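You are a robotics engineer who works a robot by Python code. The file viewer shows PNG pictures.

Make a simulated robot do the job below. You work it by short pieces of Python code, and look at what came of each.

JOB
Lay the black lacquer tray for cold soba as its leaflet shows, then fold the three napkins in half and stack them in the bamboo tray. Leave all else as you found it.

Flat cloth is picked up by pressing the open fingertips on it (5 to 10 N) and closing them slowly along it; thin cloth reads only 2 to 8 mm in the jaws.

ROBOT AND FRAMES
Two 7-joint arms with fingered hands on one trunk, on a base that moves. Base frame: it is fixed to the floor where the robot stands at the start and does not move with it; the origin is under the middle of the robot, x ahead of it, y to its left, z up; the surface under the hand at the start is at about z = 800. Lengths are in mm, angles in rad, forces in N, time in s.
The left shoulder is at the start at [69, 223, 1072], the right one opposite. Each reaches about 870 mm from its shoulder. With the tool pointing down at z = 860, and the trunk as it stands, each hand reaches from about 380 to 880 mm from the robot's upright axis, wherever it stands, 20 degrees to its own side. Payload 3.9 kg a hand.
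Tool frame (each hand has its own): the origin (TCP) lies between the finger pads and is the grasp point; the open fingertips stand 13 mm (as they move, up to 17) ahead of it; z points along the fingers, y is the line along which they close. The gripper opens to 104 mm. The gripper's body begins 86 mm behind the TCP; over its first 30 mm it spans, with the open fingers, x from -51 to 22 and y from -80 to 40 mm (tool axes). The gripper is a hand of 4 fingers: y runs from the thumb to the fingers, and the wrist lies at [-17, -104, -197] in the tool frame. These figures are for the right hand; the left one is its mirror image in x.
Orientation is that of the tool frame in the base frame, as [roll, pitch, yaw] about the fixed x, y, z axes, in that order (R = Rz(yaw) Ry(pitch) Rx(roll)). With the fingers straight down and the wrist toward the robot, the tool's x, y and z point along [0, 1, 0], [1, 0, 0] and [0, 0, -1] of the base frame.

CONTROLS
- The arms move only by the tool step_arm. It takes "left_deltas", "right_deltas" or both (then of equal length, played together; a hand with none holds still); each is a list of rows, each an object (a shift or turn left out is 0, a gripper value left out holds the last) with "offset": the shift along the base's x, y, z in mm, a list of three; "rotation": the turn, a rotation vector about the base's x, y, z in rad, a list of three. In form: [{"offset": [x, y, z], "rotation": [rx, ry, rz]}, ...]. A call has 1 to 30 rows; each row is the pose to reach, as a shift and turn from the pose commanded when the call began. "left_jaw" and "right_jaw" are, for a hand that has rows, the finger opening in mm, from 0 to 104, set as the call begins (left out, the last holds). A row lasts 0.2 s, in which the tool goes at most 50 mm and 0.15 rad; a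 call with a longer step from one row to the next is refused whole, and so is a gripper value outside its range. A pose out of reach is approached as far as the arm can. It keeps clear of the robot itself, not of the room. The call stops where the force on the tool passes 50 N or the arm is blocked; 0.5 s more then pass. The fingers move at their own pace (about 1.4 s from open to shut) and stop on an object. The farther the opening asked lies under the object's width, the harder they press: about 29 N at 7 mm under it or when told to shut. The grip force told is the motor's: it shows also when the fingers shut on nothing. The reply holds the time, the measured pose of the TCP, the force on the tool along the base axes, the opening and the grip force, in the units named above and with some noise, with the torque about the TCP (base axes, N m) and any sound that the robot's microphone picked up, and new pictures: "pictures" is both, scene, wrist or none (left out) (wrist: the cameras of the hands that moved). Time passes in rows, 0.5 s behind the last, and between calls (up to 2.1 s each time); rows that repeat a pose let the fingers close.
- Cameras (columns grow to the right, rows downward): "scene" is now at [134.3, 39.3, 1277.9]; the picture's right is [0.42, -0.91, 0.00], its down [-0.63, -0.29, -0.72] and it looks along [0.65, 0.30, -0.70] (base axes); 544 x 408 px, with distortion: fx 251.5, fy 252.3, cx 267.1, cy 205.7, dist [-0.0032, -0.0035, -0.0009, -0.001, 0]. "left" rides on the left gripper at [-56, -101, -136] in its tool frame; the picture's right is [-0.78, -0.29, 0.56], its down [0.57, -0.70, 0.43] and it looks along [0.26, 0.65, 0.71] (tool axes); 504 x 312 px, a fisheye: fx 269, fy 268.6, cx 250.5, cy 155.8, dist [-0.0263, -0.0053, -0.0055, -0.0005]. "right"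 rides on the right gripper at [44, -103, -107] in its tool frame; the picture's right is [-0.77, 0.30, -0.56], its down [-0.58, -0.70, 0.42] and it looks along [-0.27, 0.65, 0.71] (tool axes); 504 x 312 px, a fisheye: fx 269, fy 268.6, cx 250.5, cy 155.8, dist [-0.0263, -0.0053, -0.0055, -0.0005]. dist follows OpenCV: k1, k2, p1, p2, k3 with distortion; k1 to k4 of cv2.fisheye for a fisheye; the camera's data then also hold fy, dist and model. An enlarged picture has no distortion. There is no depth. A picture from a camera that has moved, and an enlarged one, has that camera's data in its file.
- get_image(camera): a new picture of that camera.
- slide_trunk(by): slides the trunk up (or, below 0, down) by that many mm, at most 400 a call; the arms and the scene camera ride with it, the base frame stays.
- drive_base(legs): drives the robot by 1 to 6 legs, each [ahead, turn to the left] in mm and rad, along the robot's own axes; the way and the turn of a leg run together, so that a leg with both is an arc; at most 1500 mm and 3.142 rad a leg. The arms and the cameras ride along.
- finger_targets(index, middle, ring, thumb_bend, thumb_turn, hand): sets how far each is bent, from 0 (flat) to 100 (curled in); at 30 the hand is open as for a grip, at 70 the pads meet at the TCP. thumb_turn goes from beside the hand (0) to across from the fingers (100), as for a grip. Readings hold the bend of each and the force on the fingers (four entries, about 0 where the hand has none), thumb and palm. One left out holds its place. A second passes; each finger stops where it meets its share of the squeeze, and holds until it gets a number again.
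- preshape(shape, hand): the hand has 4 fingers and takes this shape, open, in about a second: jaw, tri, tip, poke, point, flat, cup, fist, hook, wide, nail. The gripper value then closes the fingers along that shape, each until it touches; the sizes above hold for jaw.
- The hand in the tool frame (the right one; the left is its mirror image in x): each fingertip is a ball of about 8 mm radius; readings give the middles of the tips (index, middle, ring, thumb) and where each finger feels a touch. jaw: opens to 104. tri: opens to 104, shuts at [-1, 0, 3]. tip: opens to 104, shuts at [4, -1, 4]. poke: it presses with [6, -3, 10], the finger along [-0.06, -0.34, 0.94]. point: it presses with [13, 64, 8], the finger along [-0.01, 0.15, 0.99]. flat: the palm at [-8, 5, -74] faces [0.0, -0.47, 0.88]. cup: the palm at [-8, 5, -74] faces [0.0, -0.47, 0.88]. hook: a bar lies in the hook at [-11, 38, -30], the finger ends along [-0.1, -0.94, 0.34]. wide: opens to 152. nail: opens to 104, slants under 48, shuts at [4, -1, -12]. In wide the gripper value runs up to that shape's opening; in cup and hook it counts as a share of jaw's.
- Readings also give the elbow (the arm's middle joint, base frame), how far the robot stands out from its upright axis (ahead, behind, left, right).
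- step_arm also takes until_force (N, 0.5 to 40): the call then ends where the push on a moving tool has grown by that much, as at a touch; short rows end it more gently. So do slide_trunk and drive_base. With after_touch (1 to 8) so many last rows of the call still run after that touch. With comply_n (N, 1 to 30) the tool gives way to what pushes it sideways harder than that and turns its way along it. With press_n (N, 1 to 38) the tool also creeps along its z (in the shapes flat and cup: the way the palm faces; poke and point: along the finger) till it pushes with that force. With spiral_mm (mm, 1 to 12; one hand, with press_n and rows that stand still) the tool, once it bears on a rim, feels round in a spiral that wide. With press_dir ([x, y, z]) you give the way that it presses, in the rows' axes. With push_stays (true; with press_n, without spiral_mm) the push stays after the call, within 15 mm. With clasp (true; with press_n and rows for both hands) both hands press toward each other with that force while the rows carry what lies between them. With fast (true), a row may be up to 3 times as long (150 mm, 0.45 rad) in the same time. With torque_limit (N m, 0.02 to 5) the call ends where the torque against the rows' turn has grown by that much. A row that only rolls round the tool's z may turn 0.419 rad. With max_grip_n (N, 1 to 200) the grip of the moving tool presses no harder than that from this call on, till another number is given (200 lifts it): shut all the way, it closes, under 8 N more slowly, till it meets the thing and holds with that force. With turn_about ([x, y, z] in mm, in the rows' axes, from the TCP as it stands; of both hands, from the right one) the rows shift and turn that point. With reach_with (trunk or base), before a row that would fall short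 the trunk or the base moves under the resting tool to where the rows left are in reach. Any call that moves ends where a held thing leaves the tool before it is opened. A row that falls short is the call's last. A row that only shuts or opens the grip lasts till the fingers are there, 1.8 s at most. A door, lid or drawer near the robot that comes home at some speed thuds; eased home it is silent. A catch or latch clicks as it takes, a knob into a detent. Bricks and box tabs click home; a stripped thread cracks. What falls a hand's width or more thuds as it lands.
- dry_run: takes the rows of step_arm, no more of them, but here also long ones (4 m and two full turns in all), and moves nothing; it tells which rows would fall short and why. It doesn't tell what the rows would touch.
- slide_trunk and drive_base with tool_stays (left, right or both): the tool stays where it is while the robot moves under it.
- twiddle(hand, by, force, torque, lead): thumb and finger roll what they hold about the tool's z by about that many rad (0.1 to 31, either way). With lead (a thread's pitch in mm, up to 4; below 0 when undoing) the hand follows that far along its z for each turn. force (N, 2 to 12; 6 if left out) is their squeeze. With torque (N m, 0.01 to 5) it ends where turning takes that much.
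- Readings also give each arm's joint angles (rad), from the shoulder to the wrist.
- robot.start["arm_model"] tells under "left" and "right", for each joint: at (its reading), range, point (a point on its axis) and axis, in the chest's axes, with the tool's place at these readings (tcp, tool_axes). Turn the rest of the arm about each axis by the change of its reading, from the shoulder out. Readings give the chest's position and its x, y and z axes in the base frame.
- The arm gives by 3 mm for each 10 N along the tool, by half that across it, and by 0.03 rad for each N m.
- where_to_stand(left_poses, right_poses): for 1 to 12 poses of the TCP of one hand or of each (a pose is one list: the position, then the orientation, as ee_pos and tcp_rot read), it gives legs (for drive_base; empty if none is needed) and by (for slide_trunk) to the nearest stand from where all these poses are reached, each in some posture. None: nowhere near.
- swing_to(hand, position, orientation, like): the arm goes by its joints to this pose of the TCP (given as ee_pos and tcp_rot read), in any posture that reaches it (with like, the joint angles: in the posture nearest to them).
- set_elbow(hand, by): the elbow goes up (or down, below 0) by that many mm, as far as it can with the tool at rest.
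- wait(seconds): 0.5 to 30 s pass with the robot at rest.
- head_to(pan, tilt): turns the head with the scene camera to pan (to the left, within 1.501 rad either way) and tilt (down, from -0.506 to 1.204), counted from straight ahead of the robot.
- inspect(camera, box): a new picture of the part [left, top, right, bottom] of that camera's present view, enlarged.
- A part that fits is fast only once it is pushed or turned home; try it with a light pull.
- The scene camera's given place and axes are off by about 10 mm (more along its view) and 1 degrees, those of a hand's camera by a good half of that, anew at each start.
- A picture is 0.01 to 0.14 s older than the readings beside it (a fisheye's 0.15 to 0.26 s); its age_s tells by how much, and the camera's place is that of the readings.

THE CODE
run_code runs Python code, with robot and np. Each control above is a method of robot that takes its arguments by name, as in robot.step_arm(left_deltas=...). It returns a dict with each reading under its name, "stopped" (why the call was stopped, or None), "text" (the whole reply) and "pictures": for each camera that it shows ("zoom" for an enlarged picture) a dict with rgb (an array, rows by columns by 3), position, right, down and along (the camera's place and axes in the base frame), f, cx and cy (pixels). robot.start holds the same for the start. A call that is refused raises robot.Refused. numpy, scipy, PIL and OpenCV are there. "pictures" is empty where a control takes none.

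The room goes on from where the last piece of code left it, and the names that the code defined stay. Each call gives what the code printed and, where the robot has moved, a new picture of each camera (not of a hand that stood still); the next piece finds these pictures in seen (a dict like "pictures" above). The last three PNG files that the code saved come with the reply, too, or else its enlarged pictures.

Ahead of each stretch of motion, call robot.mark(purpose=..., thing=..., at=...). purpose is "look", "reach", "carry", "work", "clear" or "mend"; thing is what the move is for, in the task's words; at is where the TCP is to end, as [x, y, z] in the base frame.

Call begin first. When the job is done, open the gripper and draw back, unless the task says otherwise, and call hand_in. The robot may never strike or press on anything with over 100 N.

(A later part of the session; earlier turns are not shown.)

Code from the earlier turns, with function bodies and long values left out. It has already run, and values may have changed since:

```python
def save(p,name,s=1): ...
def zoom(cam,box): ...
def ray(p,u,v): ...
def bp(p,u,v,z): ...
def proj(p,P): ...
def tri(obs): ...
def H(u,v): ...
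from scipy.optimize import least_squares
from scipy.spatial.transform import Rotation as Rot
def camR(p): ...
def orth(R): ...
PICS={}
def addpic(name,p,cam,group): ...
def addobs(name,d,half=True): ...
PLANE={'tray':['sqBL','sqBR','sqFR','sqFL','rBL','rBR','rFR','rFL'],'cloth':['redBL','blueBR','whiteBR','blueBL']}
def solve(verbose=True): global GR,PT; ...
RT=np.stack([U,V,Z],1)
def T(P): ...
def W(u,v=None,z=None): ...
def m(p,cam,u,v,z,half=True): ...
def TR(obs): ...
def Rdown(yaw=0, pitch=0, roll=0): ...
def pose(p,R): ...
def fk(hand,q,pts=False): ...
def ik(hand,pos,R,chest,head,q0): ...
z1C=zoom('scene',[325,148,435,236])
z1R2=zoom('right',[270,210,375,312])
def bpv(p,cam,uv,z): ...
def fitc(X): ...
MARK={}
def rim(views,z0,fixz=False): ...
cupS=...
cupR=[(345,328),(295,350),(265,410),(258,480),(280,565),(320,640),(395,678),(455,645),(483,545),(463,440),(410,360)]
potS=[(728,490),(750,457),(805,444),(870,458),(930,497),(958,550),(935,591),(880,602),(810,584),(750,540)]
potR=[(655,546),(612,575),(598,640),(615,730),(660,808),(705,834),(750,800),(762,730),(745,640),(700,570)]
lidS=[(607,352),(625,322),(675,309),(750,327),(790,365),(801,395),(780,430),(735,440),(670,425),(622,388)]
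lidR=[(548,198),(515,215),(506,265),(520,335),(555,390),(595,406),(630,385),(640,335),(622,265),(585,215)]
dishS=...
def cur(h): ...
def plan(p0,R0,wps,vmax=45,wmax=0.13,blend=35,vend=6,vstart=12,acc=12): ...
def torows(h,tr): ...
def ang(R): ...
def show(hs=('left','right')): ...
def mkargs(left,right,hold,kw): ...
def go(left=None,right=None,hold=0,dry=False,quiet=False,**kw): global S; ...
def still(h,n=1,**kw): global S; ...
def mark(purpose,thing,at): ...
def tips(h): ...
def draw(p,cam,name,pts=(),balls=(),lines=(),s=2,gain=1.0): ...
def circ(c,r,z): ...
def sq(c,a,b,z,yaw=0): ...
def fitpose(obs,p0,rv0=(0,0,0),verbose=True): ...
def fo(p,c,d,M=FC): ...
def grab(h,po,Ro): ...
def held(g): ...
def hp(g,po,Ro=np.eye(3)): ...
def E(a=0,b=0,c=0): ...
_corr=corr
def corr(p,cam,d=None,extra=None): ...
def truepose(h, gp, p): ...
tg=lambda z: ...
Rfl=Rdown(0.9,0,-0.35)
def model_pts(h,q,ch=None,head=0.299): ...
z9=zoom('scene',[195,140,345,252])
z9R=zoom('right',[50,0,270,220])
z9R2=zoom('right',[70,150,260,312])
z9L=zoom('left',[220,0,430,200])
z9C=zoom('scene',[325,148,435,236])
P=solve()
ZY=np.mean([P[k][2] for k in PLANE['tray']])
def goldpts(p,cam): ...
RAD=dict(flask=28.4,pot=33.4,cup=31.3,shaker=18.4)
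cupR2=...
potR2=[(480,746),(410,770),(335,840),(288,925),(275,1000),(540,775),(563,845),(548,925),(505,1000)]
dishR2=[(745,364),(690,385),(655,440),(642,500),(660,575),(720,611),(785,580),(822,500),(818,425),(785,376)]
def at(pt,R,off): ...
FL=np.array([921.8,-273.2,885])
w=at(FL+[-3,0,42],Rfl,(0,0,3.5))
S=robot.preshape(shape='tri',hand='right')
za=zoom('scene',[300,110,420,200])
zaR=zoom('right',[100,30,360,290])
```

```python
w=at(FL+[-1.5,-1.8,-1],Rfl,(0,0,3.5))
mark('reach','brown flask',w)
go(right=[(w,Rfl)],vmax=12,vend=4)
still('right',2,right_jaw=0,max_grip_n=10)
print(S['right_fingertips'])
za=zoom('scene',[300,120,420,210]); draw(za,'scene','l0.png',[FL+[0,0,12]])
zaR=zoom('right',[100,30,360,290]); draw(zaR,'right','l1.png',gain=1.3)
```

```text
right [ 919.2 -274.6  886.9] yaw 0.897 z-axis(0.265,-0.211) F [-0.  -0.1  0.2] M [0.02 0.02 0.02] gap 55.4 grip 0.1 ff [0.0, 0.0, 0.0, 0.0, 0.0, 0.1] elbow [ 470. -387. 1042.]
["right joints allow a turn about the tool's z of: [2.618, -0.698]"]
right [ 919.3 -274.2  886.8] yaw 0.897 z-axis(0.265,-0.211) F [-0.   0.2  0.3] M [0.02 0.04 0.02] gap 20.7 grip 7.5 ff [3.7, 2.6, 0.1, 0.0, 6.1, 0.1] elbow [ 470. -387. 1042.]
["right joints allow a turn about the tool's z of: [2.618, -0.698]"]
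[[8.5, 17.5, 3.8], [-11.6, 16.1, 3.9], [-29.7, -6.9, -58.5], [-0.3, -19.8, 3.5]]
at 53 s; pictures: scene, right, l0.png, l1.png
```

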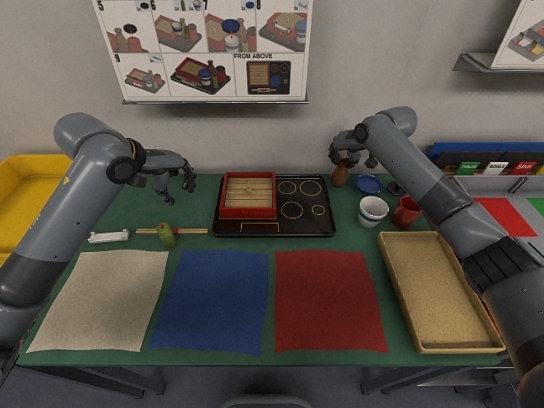

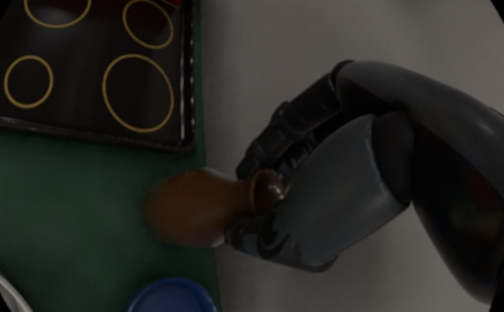

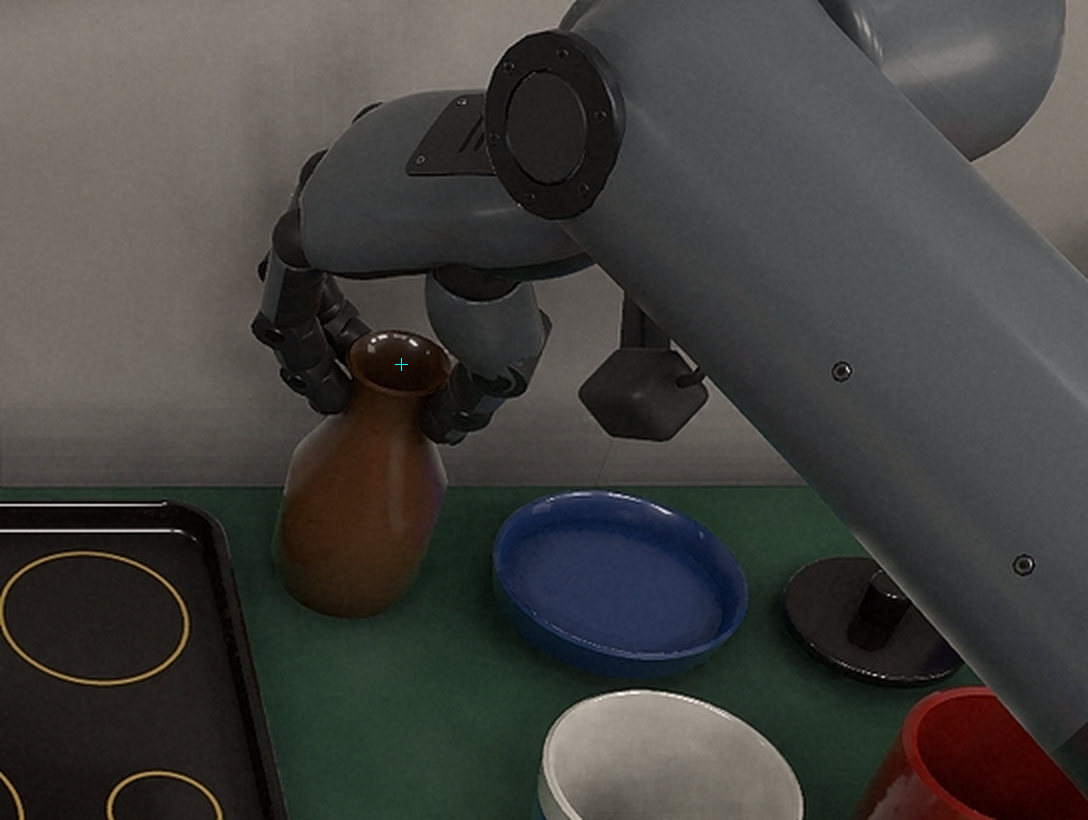

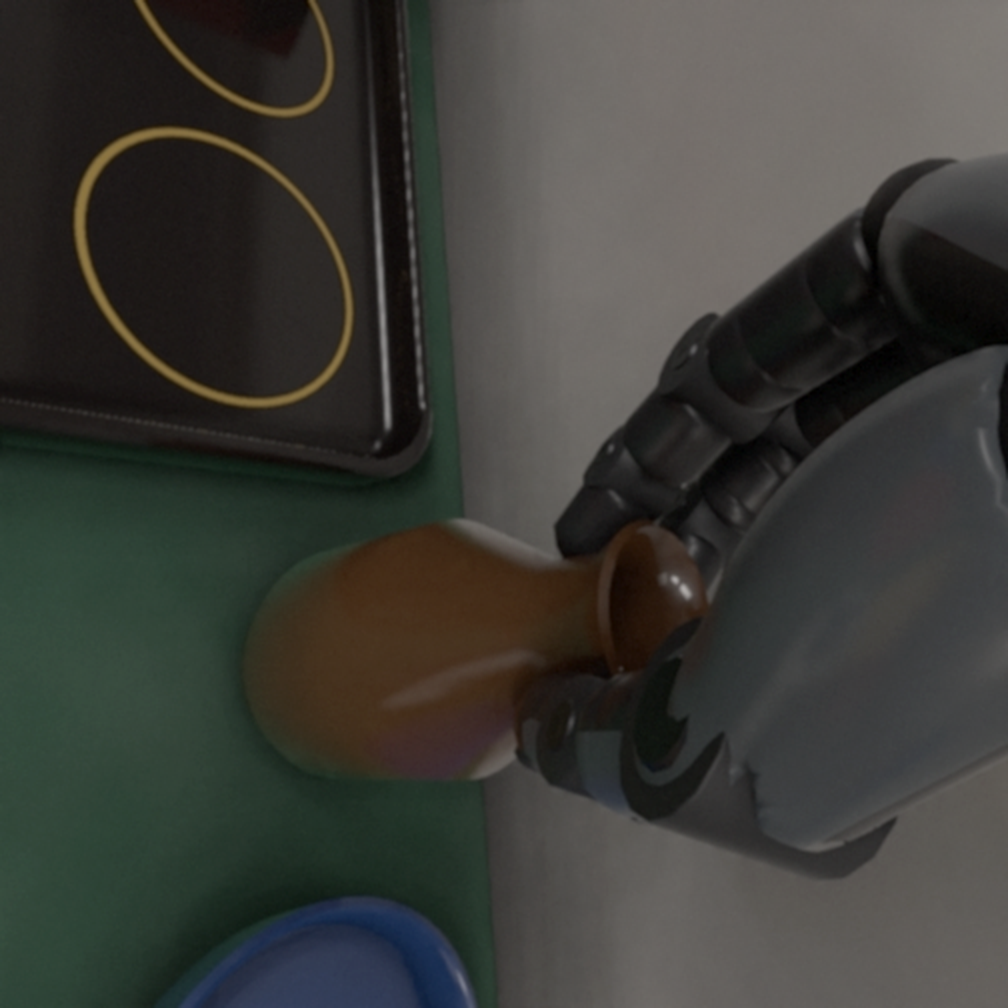

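```python
g=grab('right',np.array([921.8,-273.2,800.2]),np.eye(3))
c=MARK['flask']
wp=[hp(g,(912,-270,836)),hp(g,(890,-150,834)),hp(g,(c[0],c[1]-1,826)),hp(g,(c[0],c[1],815))]
mark('carry','brown flask',wp[-1][0])
go(right=wp,vmax=30,blend=18,vend=4,vstart=8,acc=8)
print(S['right_fingertips'])
zb=zoom('scene',[250,130,340,220]); draw(zb,'scene','l0.png',lines=[circ(c,18,815+97),circ(c,24,815)])
zbR=zoom('right',[100,30,360,290]); draw(zbR,'right','l1.png',gain=1.3,lines=[circ(c,18,815+97),circ(c,24,815)])
zbL=zoom('left',[250,0,350,90]); draw(zbL,'left','l2.png',lines=[circ(c,18,815+97),circ(c,24,815)])
```

```text
right [ 894.8 -101.3  902.1] yaw 0.897 z-axis(0.269,-0.211) F [ 0.5  0.2 -1. ] M [-0.02  0.09  0.02] gap 19.8 grip 9.8 ff [5.4, 3.7, 0.0, 0.1, 8.7, 0.0] elbow [ 491. -325. 1028.]
["right joints allow a turn about the tool's z of: [2.269, -1.047]"]
[[7.9, 17.2, 4.0], [-10.6, 15.7, 2.9], [-29.5, -5.1, -64.6], [-0.3, -19.8, 3.5]]
at 56 s; pictures: scene, right, l0.png, l1.png, l2.png
```

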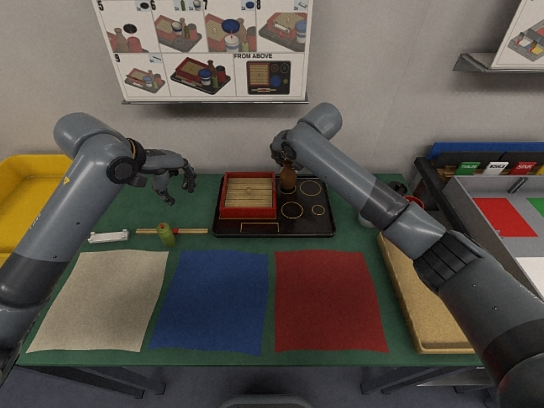

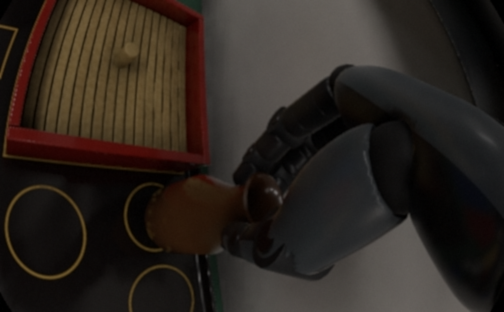

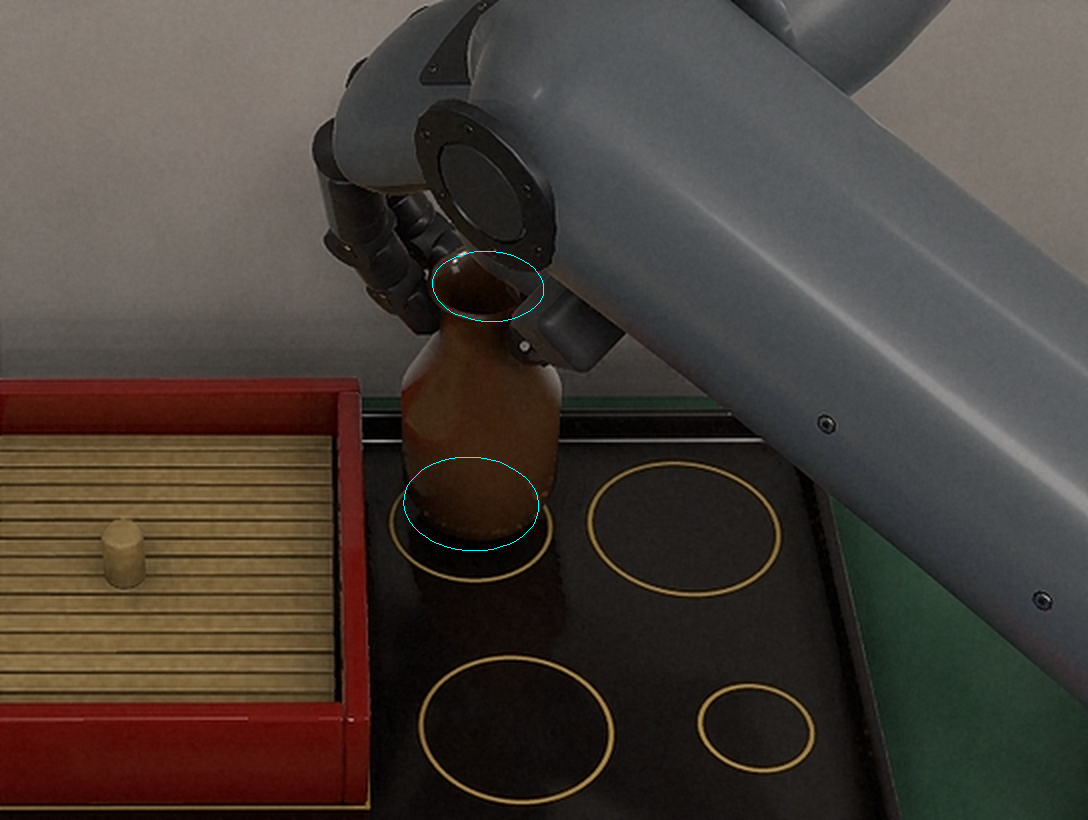

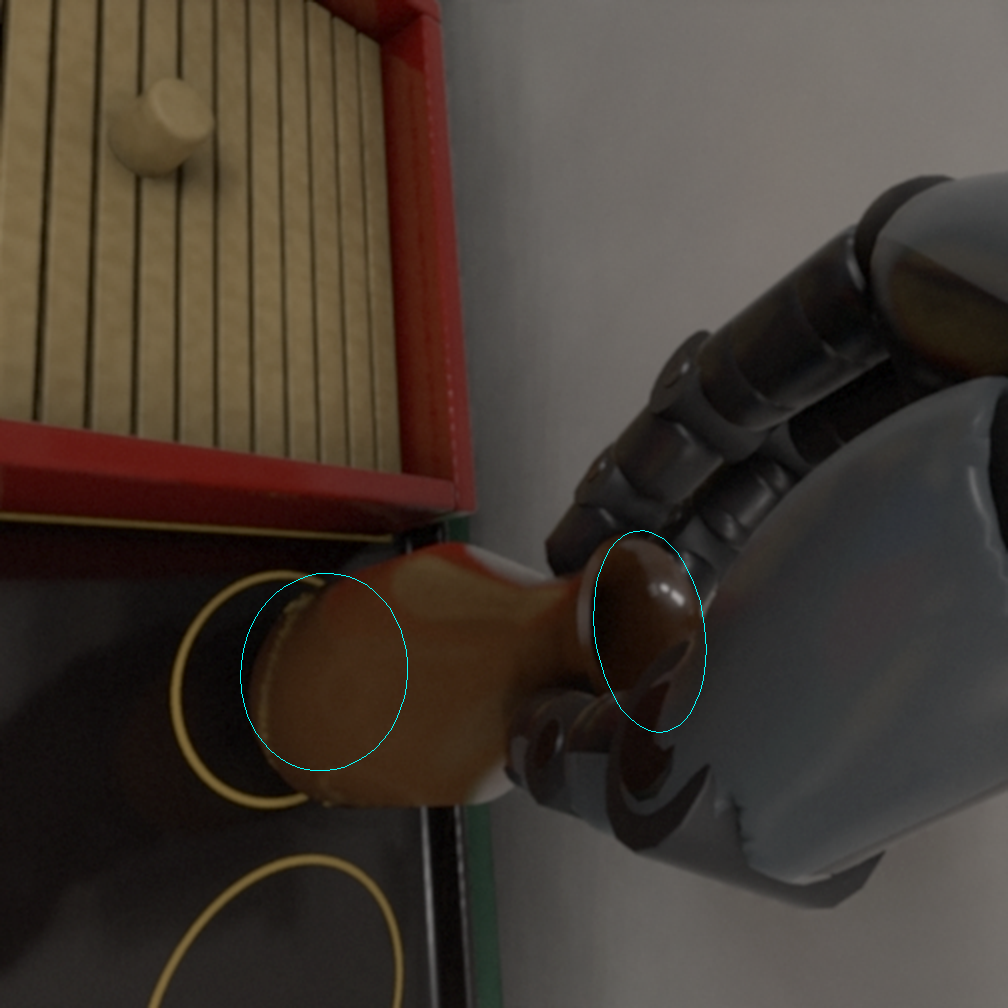

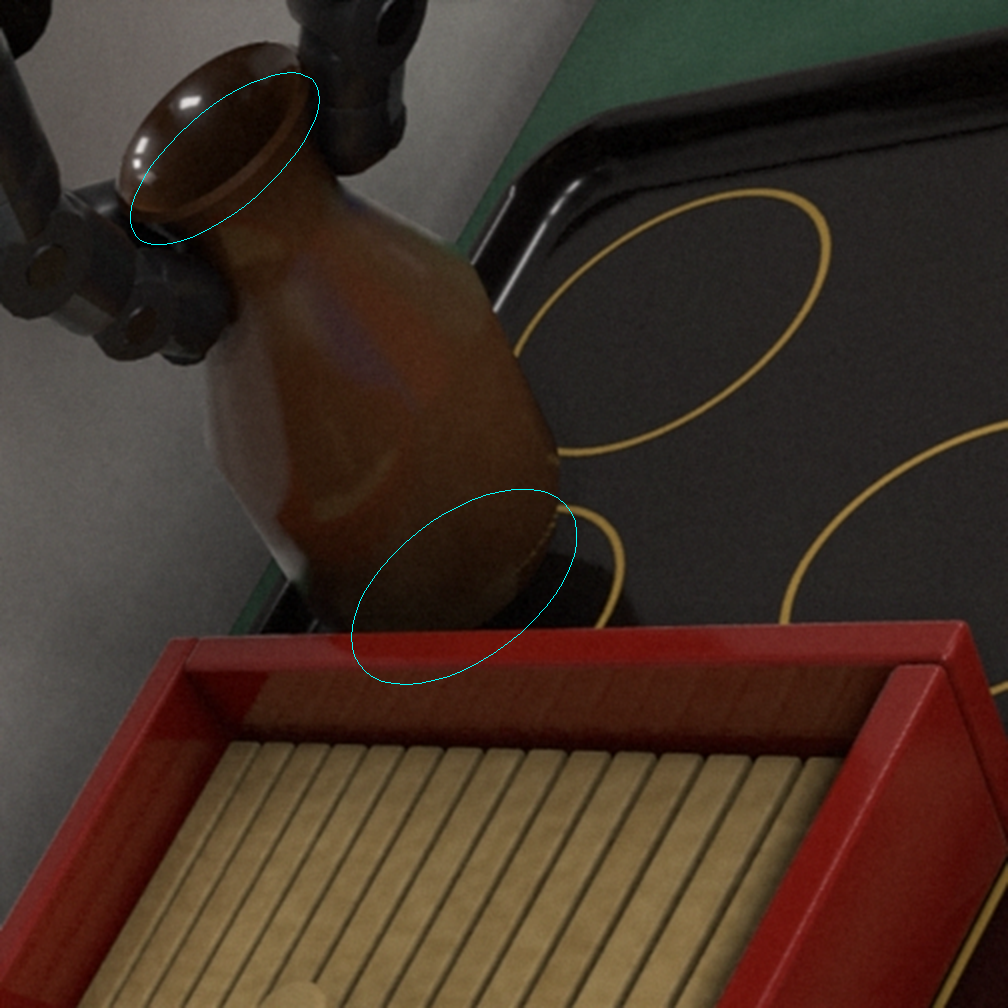

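```python
def regpic(p,cam,name):
    # register a picture to the gold marks (small pose correction)
    uv=goldpts(p,cam); PICS.pop(name,None)
    segs=[(T(P[a])[:2],T(P[b])[:2]) for a,b in (('sqFL','sqFR'),('sqFR','sqBR'),('sqFL','sqBL'),('rBL','rBR'),('rBR','rFR'),('rFR','rFL'),('rFL','rBL'))]
    def dist(X):
        D=[np.linalg.norm(X[:,:2]-MARK[n],axis=1)-RAD[n] for n in RAD]
        for a,b in segs:
            e=(b-a)/np.linalg.norm(b-a); t=(X[:,:2]-a)@e; nn=(X[:,:2]-a)@np.array([-e[1],e[0]])
            D.append(np.where((t>-1)&(t<np.linalg.norm(b-a)+1),nn,99))
        D=np.array(D); return D[np.abs(D).argmin(0),np.arange(len(X))]
    def bpx(e,uv):
        q=_corr(p,cam,None,e); d=np.stack([(uv[:,0]-q['cx'])/q['f'],(uv[:,1]-q['cy'])/q['f'],np.ones(len(uv))],1)@camR(q).T
        o=q['position']; return (o+d*((ZY-o[2])/d[:,2])[:,None])@RT
    uv=uv[np.abs(dist(bpx(np.zeros(6),uv)))<6]
    sg=np.array([1,1,1,.001,.001,.0015]) if cam=='scene' else np.array([2,2,2,.004,.004,.004])
    s=least_squares(lambda e: np.r_[dist(bpx(e,uv))/0.5*np.sqrt(40/len(uv)),e/sg],np.zeros(6),loss='soft_l1',x_scale=sg)
    print(name,len(uv),s.x[:3].round(1),s.x[3:].round(4),'med',np.median(np.abs(dist(bpx(s.x,uv)))).round(2))
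    REG.append((p,s.x)); return s.x
REG=[]
def corr(p,cam,d=None,extra=None):
    if extra is None:
        for n,(pp_,c,gp) in PICS.items():
            if pp_ is p and gp in GR: extra=GR[gp]
        for pp_,e in REG:
            if pp_ is p: extra=e
    return _corr(p,cam,d,extra)
def silres(o,d,pos,R,prof):
    o2=R.T@(o-pos); d2=R.T@d; zs=np.linspace(prof[0][1],prof[-1][1],200); rs=np.interp(zs,[a[1] for a in prof],[a[0] for a in prof])
    X=o2+d2*((zs-o2[2])/d2[2])[:,None]; f=np.linalg.norm(X[:,:2],axis=1)-rs; return f.min()
def ringres(o,d,pos,R,r,z):
    o2=R.T@(o-pos); d2=R.T@d; X=o2+d2*(z-o2[2])/d2[2]; return np.linalg.norm(X[:2])-r
def rays(p,c,uv):
    q=corr(p,c); return [tuple(T(a) for a in ray(q,*H(*b))) for b in uv]
def fitrev(prof,p0,sil=(),rings=(),tilt=True,fixz=None):
    SR=[r for p,c,uv in sil for r in rays(p,c,uv)]; RR=[(r,rr,zz) for p,c,uv,rr,zz in rings for r in rays(p,c,uv)]
    def f(x):
        R=Rot.from_rotvec([x[3],x[4],0]).as_matrix()
        return np.array([silres(o,d,x[:3],R,prof) for o,d in SR]+[ringres(o,d,x[:3],R,rr,zz) for (o,d),rr,zz in RR]+[x[3]*(2 if tilt else 1e3),x[4]*(2 if tilt else 1e3),(x[2]-p0[2])*(0.05 if fixz is None else 10)])
    s=least_squares(f,[*p0,0,0],x_scale=[1,1,1,.01,.01],diff_step=None,loss='soft_l1'); print('pos',s.x[:3].round(1),'tilt',s.x[3:].round(3),'res',np.abs(s.fun).mean().round(2),np.abs(s.fun).max().round(1))
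    return s.x[:3],Rot.from_rotvec([s.x[3],s.x[4],0]).as_matrix()
# flask profile from its standing views
flS=[(z1C,'scene',[(100,203),(88,255),(80,300),(88,335),(110,360),(155,374),(195,364),(225,325),(245,275),(258,235),(245,195),(130,170),(157,145),(242,160)]),(z9R2,'right',[(694,240),(705,207),(740,182),(803,163),(835,172),(865,183),(705,280),(745,302),(790,302),(828,296),(860,272)])]
SR=[r for p,c,uv in flS for r in rays(p,c,uv)]
mk=lambda x:[(x[0],0),(x[1],x[2]),(x[3],x[4]),(x[5],x[6]),(x[5],88),(18,97)]
s=least_squares(lambda x:np.r_[[silres(o,d,np.array([921.8,-273.2,800.2]),np.eye(3),mk(x)) for o,d in SR],0.05*(x-[22,26,10,27,50,14,78])],[22,26,10,27,50,14,78.]); PFL=mk(s.x); print(np.round(PFL,1),np.abs(s.fun).max())
regpic(zb,'scene','zb');regpic(zbR,'right','zbR');regpic(zbL,'left','zbL')
pk,Rk=fitrev(PFL,(900,-102,815),sil=[(zb,'scene',[(402,385),(403,440),(406,480),(561,388),(559,440),(553,490),(420,352),(480,541)]),(zbL,'left',[(207,425),(250,505),(300,590),(472,268),(505,340),(550,440),(400,218),(207,370),(556,500),(500,610)]),(zbR,'right',[(460,543),(400,553),(510,567),(470,803),(400,806),(330,803),(252,680)])],
 rings=[(zbL,'left',[(270,42),(215,62),(150,120),(120,175),(135,218),(175,222),(250,180),(297,130)],18,97),(zbR,'right',[(632,535),(595,560),(577,620),(590,680),(680,555)],18,97)])
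print(MARK['flask'])
```

```text
[[24.1  0. ]
 [25.6  7.3]
 [27.5 45.7]
 [13.9 75.9]
 [13.9 88. ]
 [18.  97. ]] 1.187543927780979
zb 1830 [0.3 0.1 0. ] [-0. -0.  0.] med 0.39
zbR 459 [1.7 2.7 5. ] [ 0.001 -0.002  0.   ] med 0.21
zbL 8115 [ 0. -0.  0.] [-0. -0. -0.] med 1.77
pos [ 900.  -103.4  820.9] tilt [-0.046 -0.054] res 0.69 3.5
[ 896.881 -100.442]
at 56 s; pictures: none, as the robot has not moved
```

```python
g=grab('right',pk,Rk); c=MARK['flask']; Rk2=Rot.from_rotvec([-0.03,-0.04,0]).as_matrix()
tg=lambda z: hp(g,(c[0],c[1],z),Rk2)
mark('carry','brown flask',tg(805.5)[0])
go(right=[tg(814),tg(800)],vmax=3,vstart=3,vend=3,blend=2,until_force=2.5)
print(held(g)[0])
zb=zoom('scene',[250,130,340,220]); draw(zb,'scene','l0.png',lines=[circ(c,18,805.5+97),circ(c,24,805.5)])
zbR=zoom('right',[100,30,360,290]); draw(zbR,'right','l1.png',gain=1.3)
```

```text
STOPPED: stopped in row 6 (right hand): the force on the tool changed by as much as was asked; the commanded pose now lies on the row's line, as far along as the tool got
right [893.2 -99.9 892.5] yaw 0.898 z-axis(0.260,-0.195) F [ 0.1 -0.  -0.4] M [-0.01  0.01  0.01] gap 19.8 grip 10.5 ff [5.4, 3.9, 0.0, 0.0, 8.9, 0.0] elbow [ 488. -325. 1024.]
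["right joints allow a turn about the tool's z of: [2.269, -1.047]", "stopped in row 6 (right hand): the force on the tool changed by as much as was asked; the commanded pose now lies on the row's line, as far along as the tool got"]
[ 897.612 -100.669  811.258]
at 57 s; pictures: scene, right, l0.png, l1.png
```

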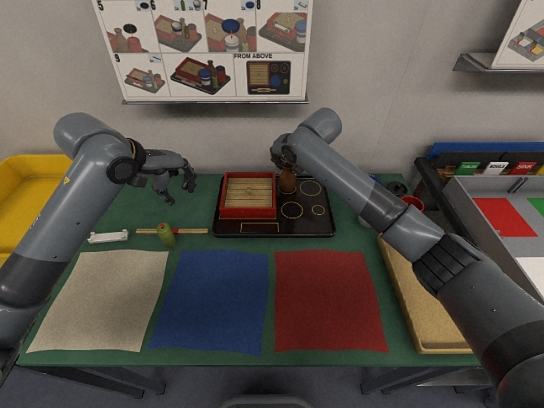

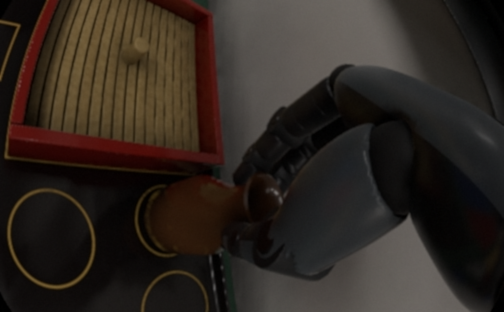

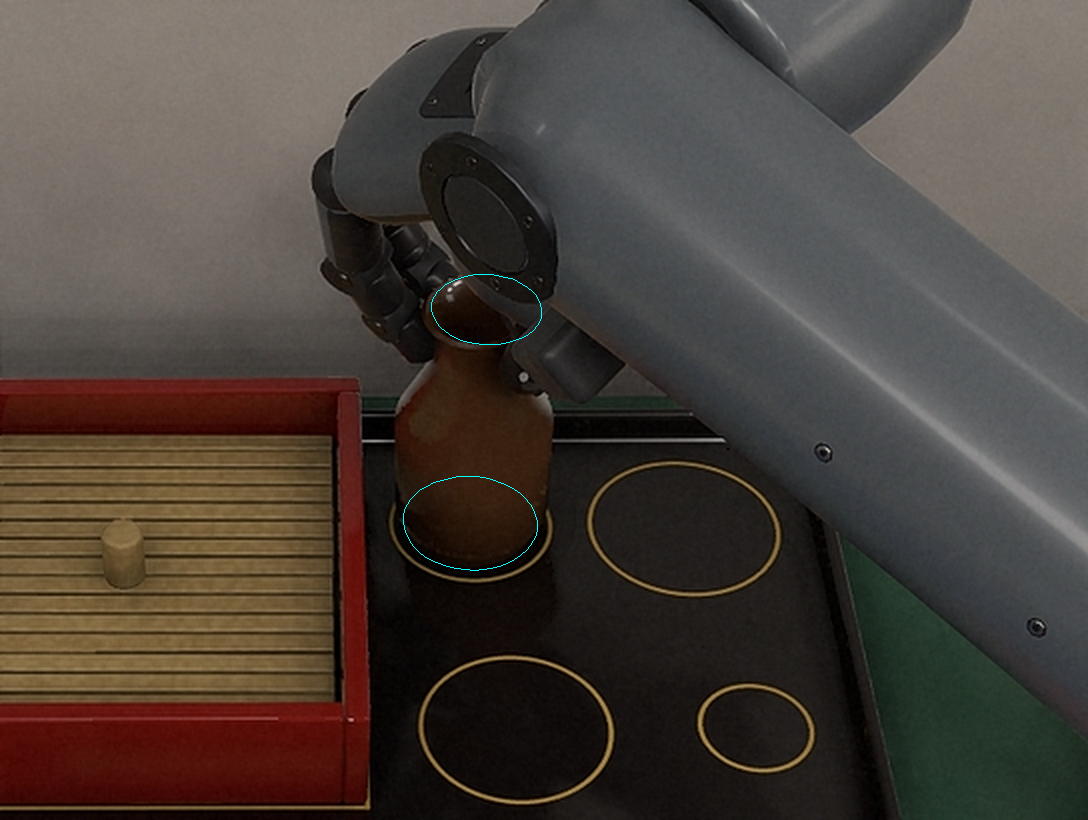

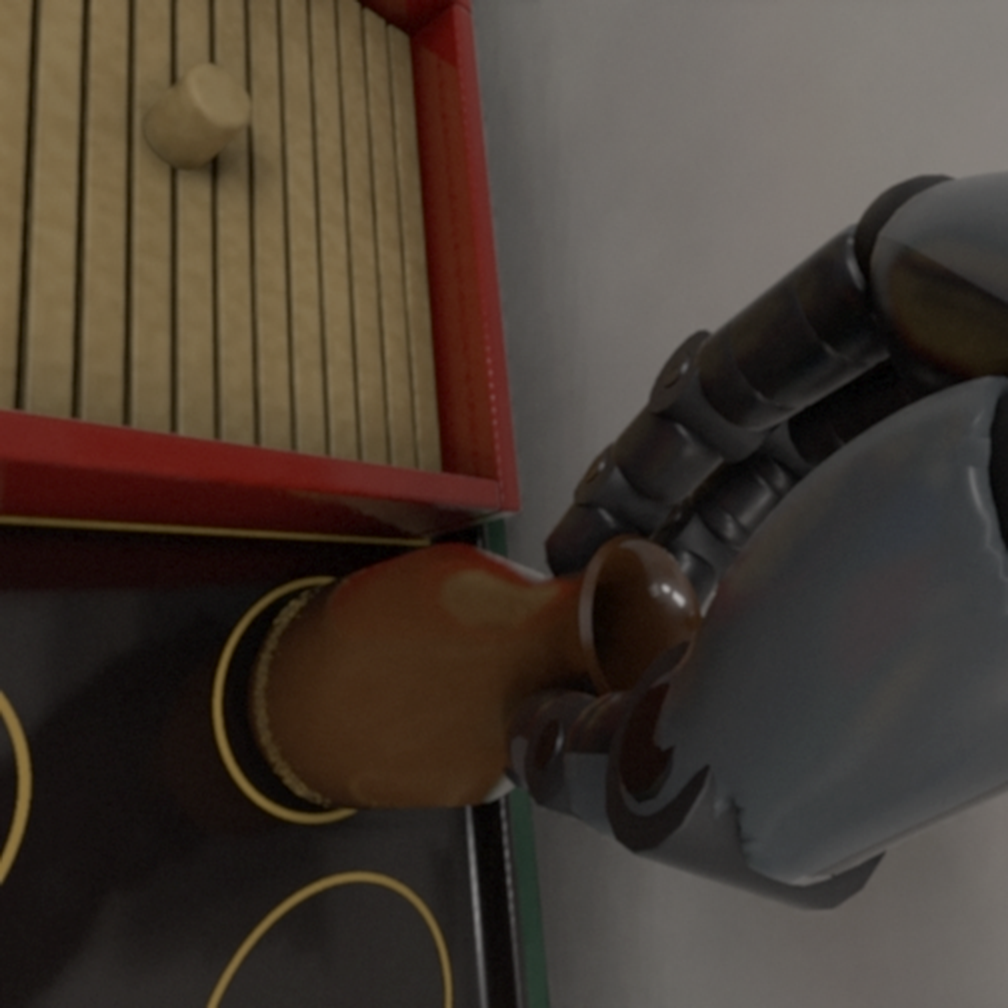

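```python
p,R=cur('right')
mark('clear','brown flask',p+[-5,-3,36])
still('right',1,right_jaw=56)
PO=np.array([759.6,-428.7,860]); Rpo=Rdown(0.2)
w=at(PO+[0,0,48],Rpo,(-0.5,0,3.5))
go(right=[(p+[-4,-3,38],None),((850,-170,935),None)],quiet=True,blend=15,vend=25)
mark('reach','red pot',w)
go(right=[(w+[5,25,25],Rpo),(w,Rpo)],right_jaw=86,vstart=25,blend=20)
print(tips('right'))
za=zoom('scene',[250,130,370,220]); draw(za,'scene','l0.png',lines=[circ(MARK['flask'],18,805.5+97),circ(MARK['flask'],24,805.5)])
zaR=zoom('right',[80,50,340,310]); draw(zaR,'right','l1.png',[],tips('right'),[circ(PO,31.1,873.6),circ((764.1,-331.5),38.2,860.8)],gain=1.3)
```

```text
right [892.5 -99.7 892.3] yaw 0.898 z-axis(0.260,-0.195) F [-0.1 -0.1  0. ] M [ 0.01 -0.02 -0.01] gap 55.2 grip 0.0 ff [0.0, 0.0, 0.1, 0.0, 0.1, 0.0] elbow [ 488. -325. 1023.]
["right joints allow a turn about the tool's z of: [2.269, -1.047]"]
right [ 759.9 -428.6  911.1] yaw 0.206 z-axis(-0.002,0.003) F [-0.1  0.1 -0.2] M [-0.02 -0.02 -0.01] gap 86.7 grip 0.0 ff [0.0, 0.0, 0.1, 0.0, 0.0, 0.1] elbow [ 324. -474. 1008.]
["right joints allow a turn about the tool's z of: [3.142, -2.269]"]
[[ 808.  -407.5  907.3]
 [ 812.2 -429.4  907.3]
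 [ 759.7 -459.2  965.5]
 [ 708.  -439.   908.7]]
at 63 s; pictures: scene, right, l0.png, l1.png
```

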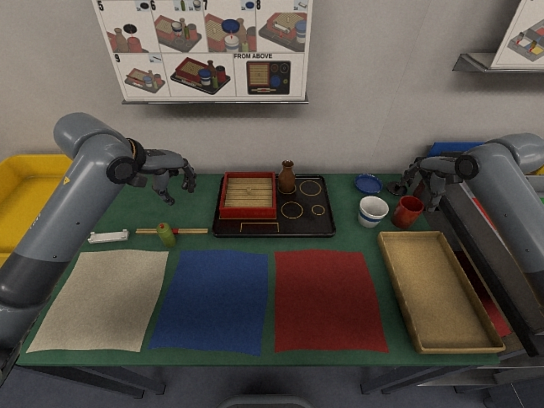

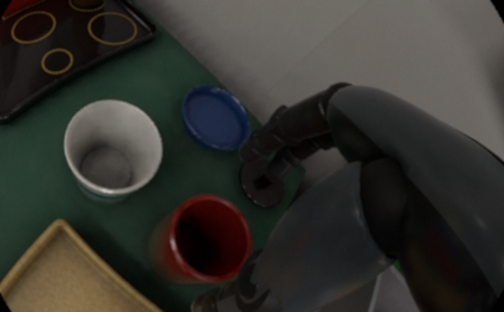

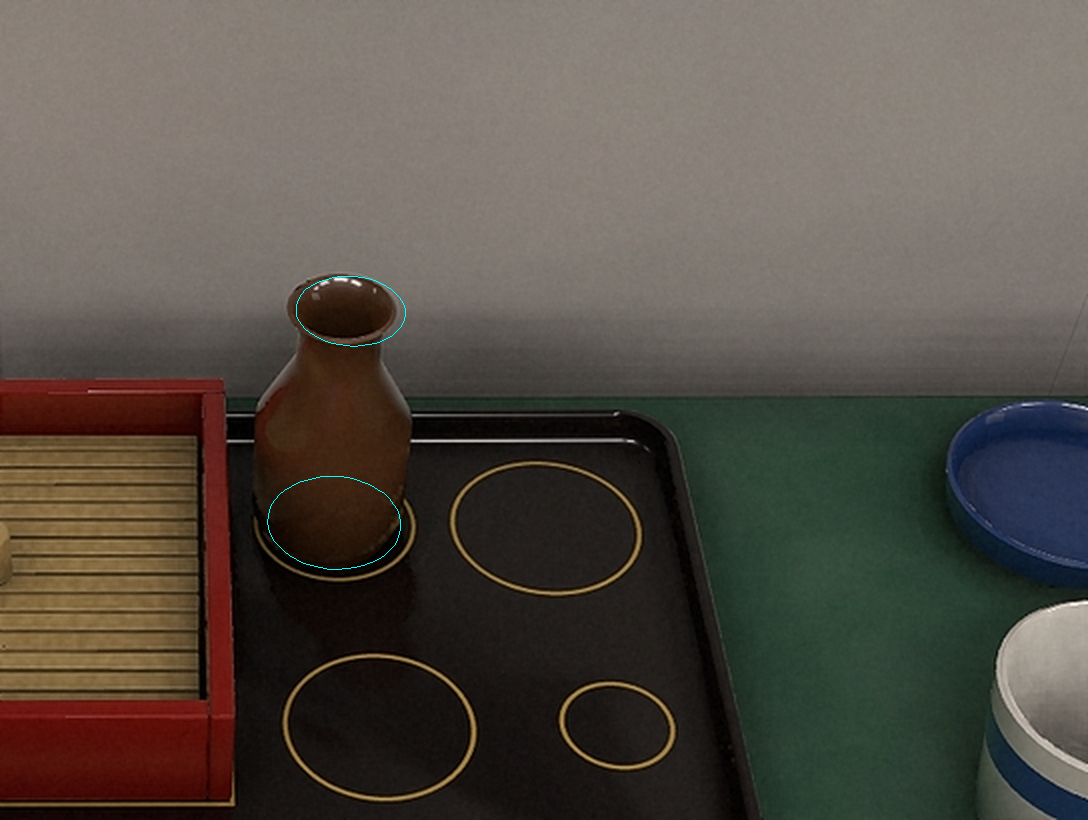

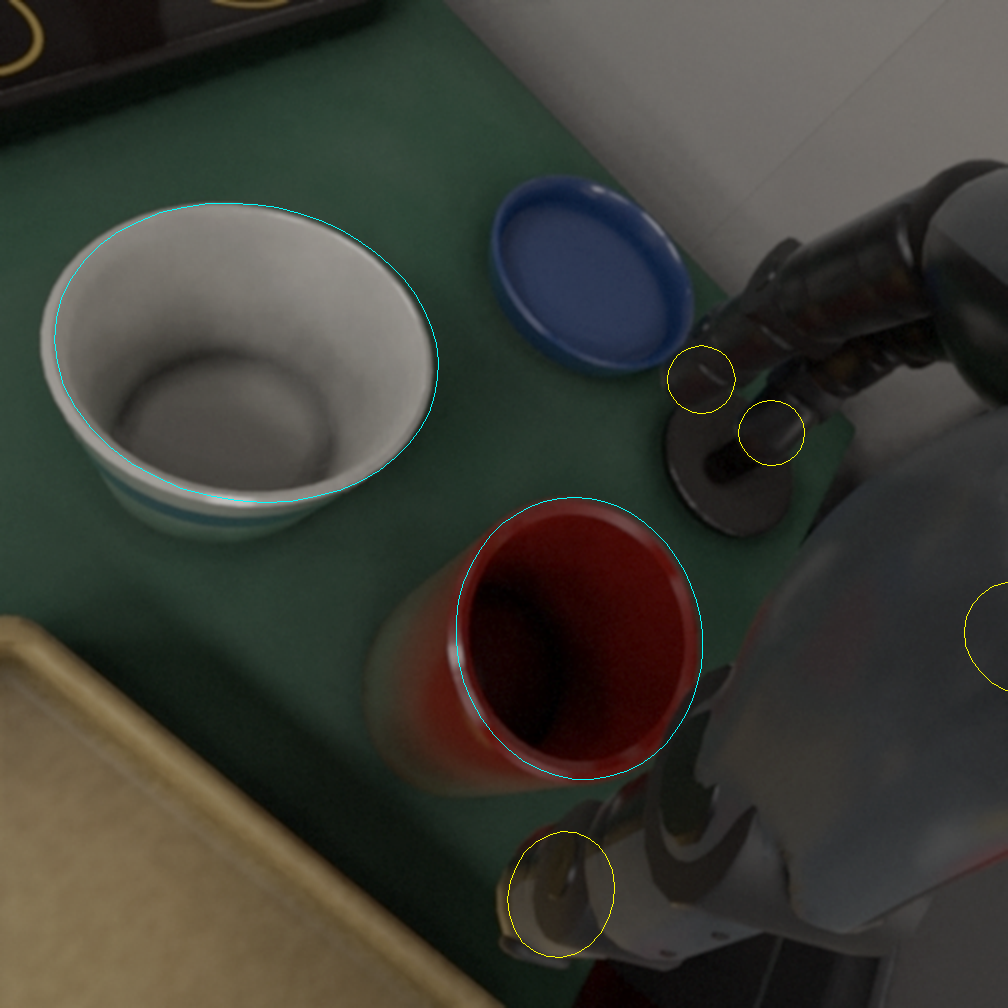

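```python
w=at(PO+[-0.5,0.3,-2],Rpo,(-0.5,0,3.5))
mark('reach','red pot',w)
go(right=[(w,Rpo)],vmax=14,vend=4)
still('right',2,right_jaw=0,max_grip_n=12)
print(S['right_fingertips'])
zaR=zoom('right',[80,50,340,310]); draw(zaR,'right','l1.png',gain=1.3)
za=zoom('scene',[360,160,450,240]); draw(za,'scene','l0.png',lines=[circ(PO,31.1,873.6),circ(PO,30,800.2)])
```

```text
right [ 759.1 -426.9  860.9] yaw 0.197 z-axis(0.003,-0.007) F [-0.3 -0.   0. ] M [-0.01 -0.04 -0.01] gap 86.7 grip 0.1 ff [0.0, 0.1, 0.0, 0.0, 0.1, 0.0] elbow [ 314. -464.  991.]
["right joints allow a turn about the tool's z of: [3.142, -2.094]"]
right [ 759.2 -426.8  861.2] yaw 0.197 z-axis(0.003,-0.007) F [-0.2 -0.2 -0.2] M [ 0.   -0.05 -0.01] gap 55.9 grip 12.3 ff [1.5, 2.0, 0.0, 0.0, 3.5, 0.0] elbow [ 314. -464.  991.]
["right joints allow a turn about the tool's z of: [3.142, -2.094]"]
[[9.8, 35.4, 4.6], [-11.8, 34.9, 3.6], [-30.6, -6.7, -55.2], [0.4, -37.7, 2.4]]
at 66 s; pictures: scene, right, l1.png, l0.png
```

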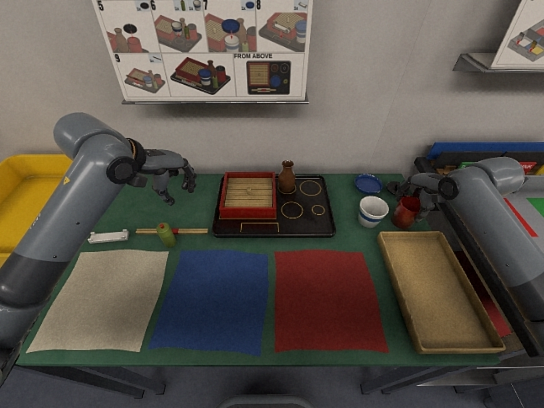

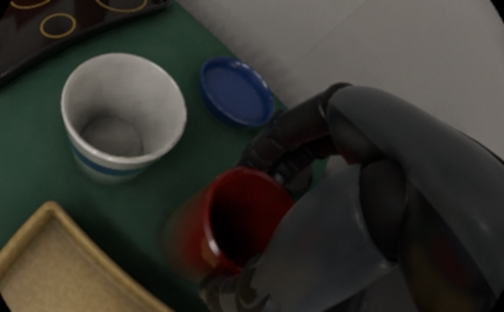

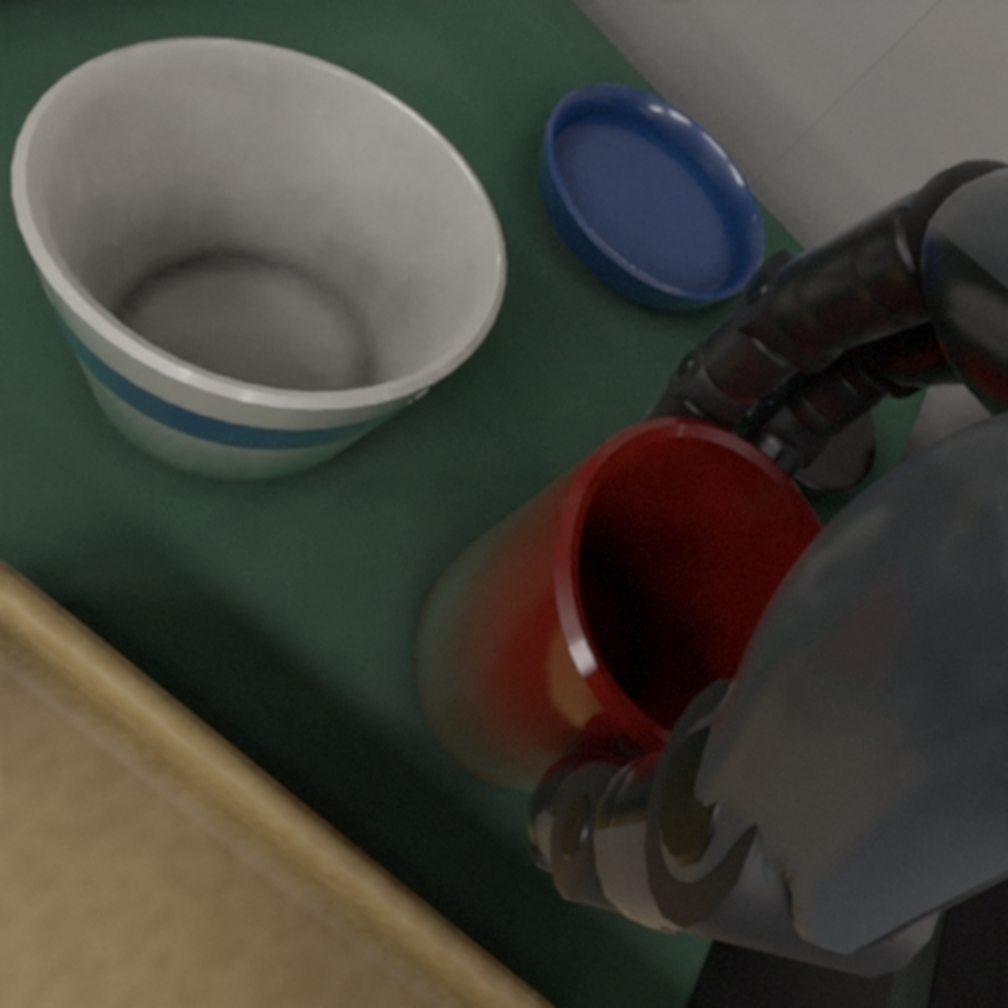

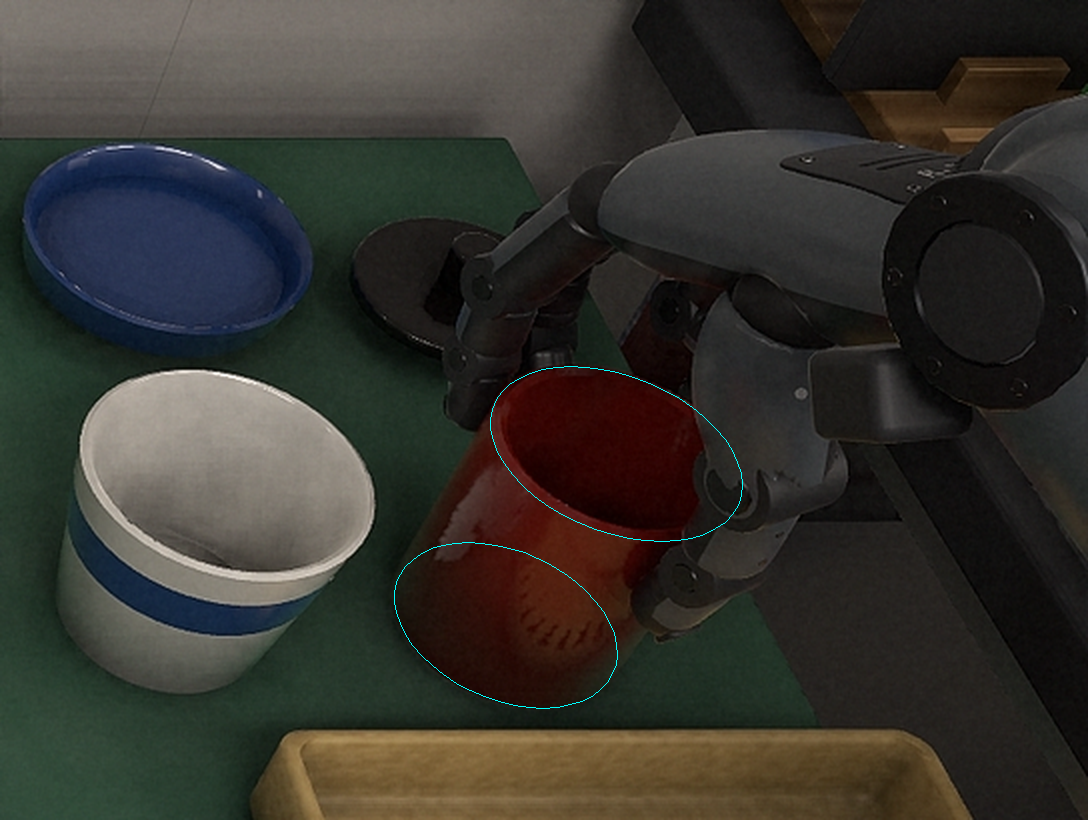

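```python
g=grab('right',np.array([759.6,-428.2,800.2]),np.eye(3))
c=MARK['pot']
wp=[hp(g,(762,-428,838)),hp(g,(850,-392,844)),hp(g,(888,-220,836)),hp(g,(c[0],c[1]-2,828)),hp(g,(c[0],c[1]-2,815))]
mark('carry','red pot',wp[-1][0])
go(right=wp,vmax=32,blend=25,vend=4,vstart=6,acc=7)
print(S['right_fingertips'])
zb=zoom('scene',[265,135,355,225]); draw(zb,'scene','l0.png',lines=[circ(c,31,815+73.5),circ(c,30,815)])
zbR=zoom('right',[80,50,340,310]); draw(zbR,'right','l1.png',gain=1.3,lines=[circ(c,31,815+73.5),circ(c,30,815)])
zbL=zoom('left',[250,0,370,90]); draw(zbL,'left','l2.png',lines=[circ(c,31,815+73.5),circ(c,30,815)])
```

```text
right [ 893.8 -177.1  876.7] yaw 0.194 z-axis(0.003,-0.007) F [-0.4  0.1 -0.8] M [-0.02 -0.07 -0.03] gap 53.1 grip 11.8 ff [5.7, 6.2, 0.0, 0.0, 11.5, 0.0] elbow [ 471. -332. 1005.]
["right joints allow a turn about the tool's z of: [1.571, -1.047]"]
[[10.1, 33.4, 4.1], [-11.2, 34.8, 3.8], [-30.4, -4.6, -64.8], [-0.5, -37.2, 3.7]]
at 69 s; pictures: scene, right, l0.png, l1.png, l2.png
```

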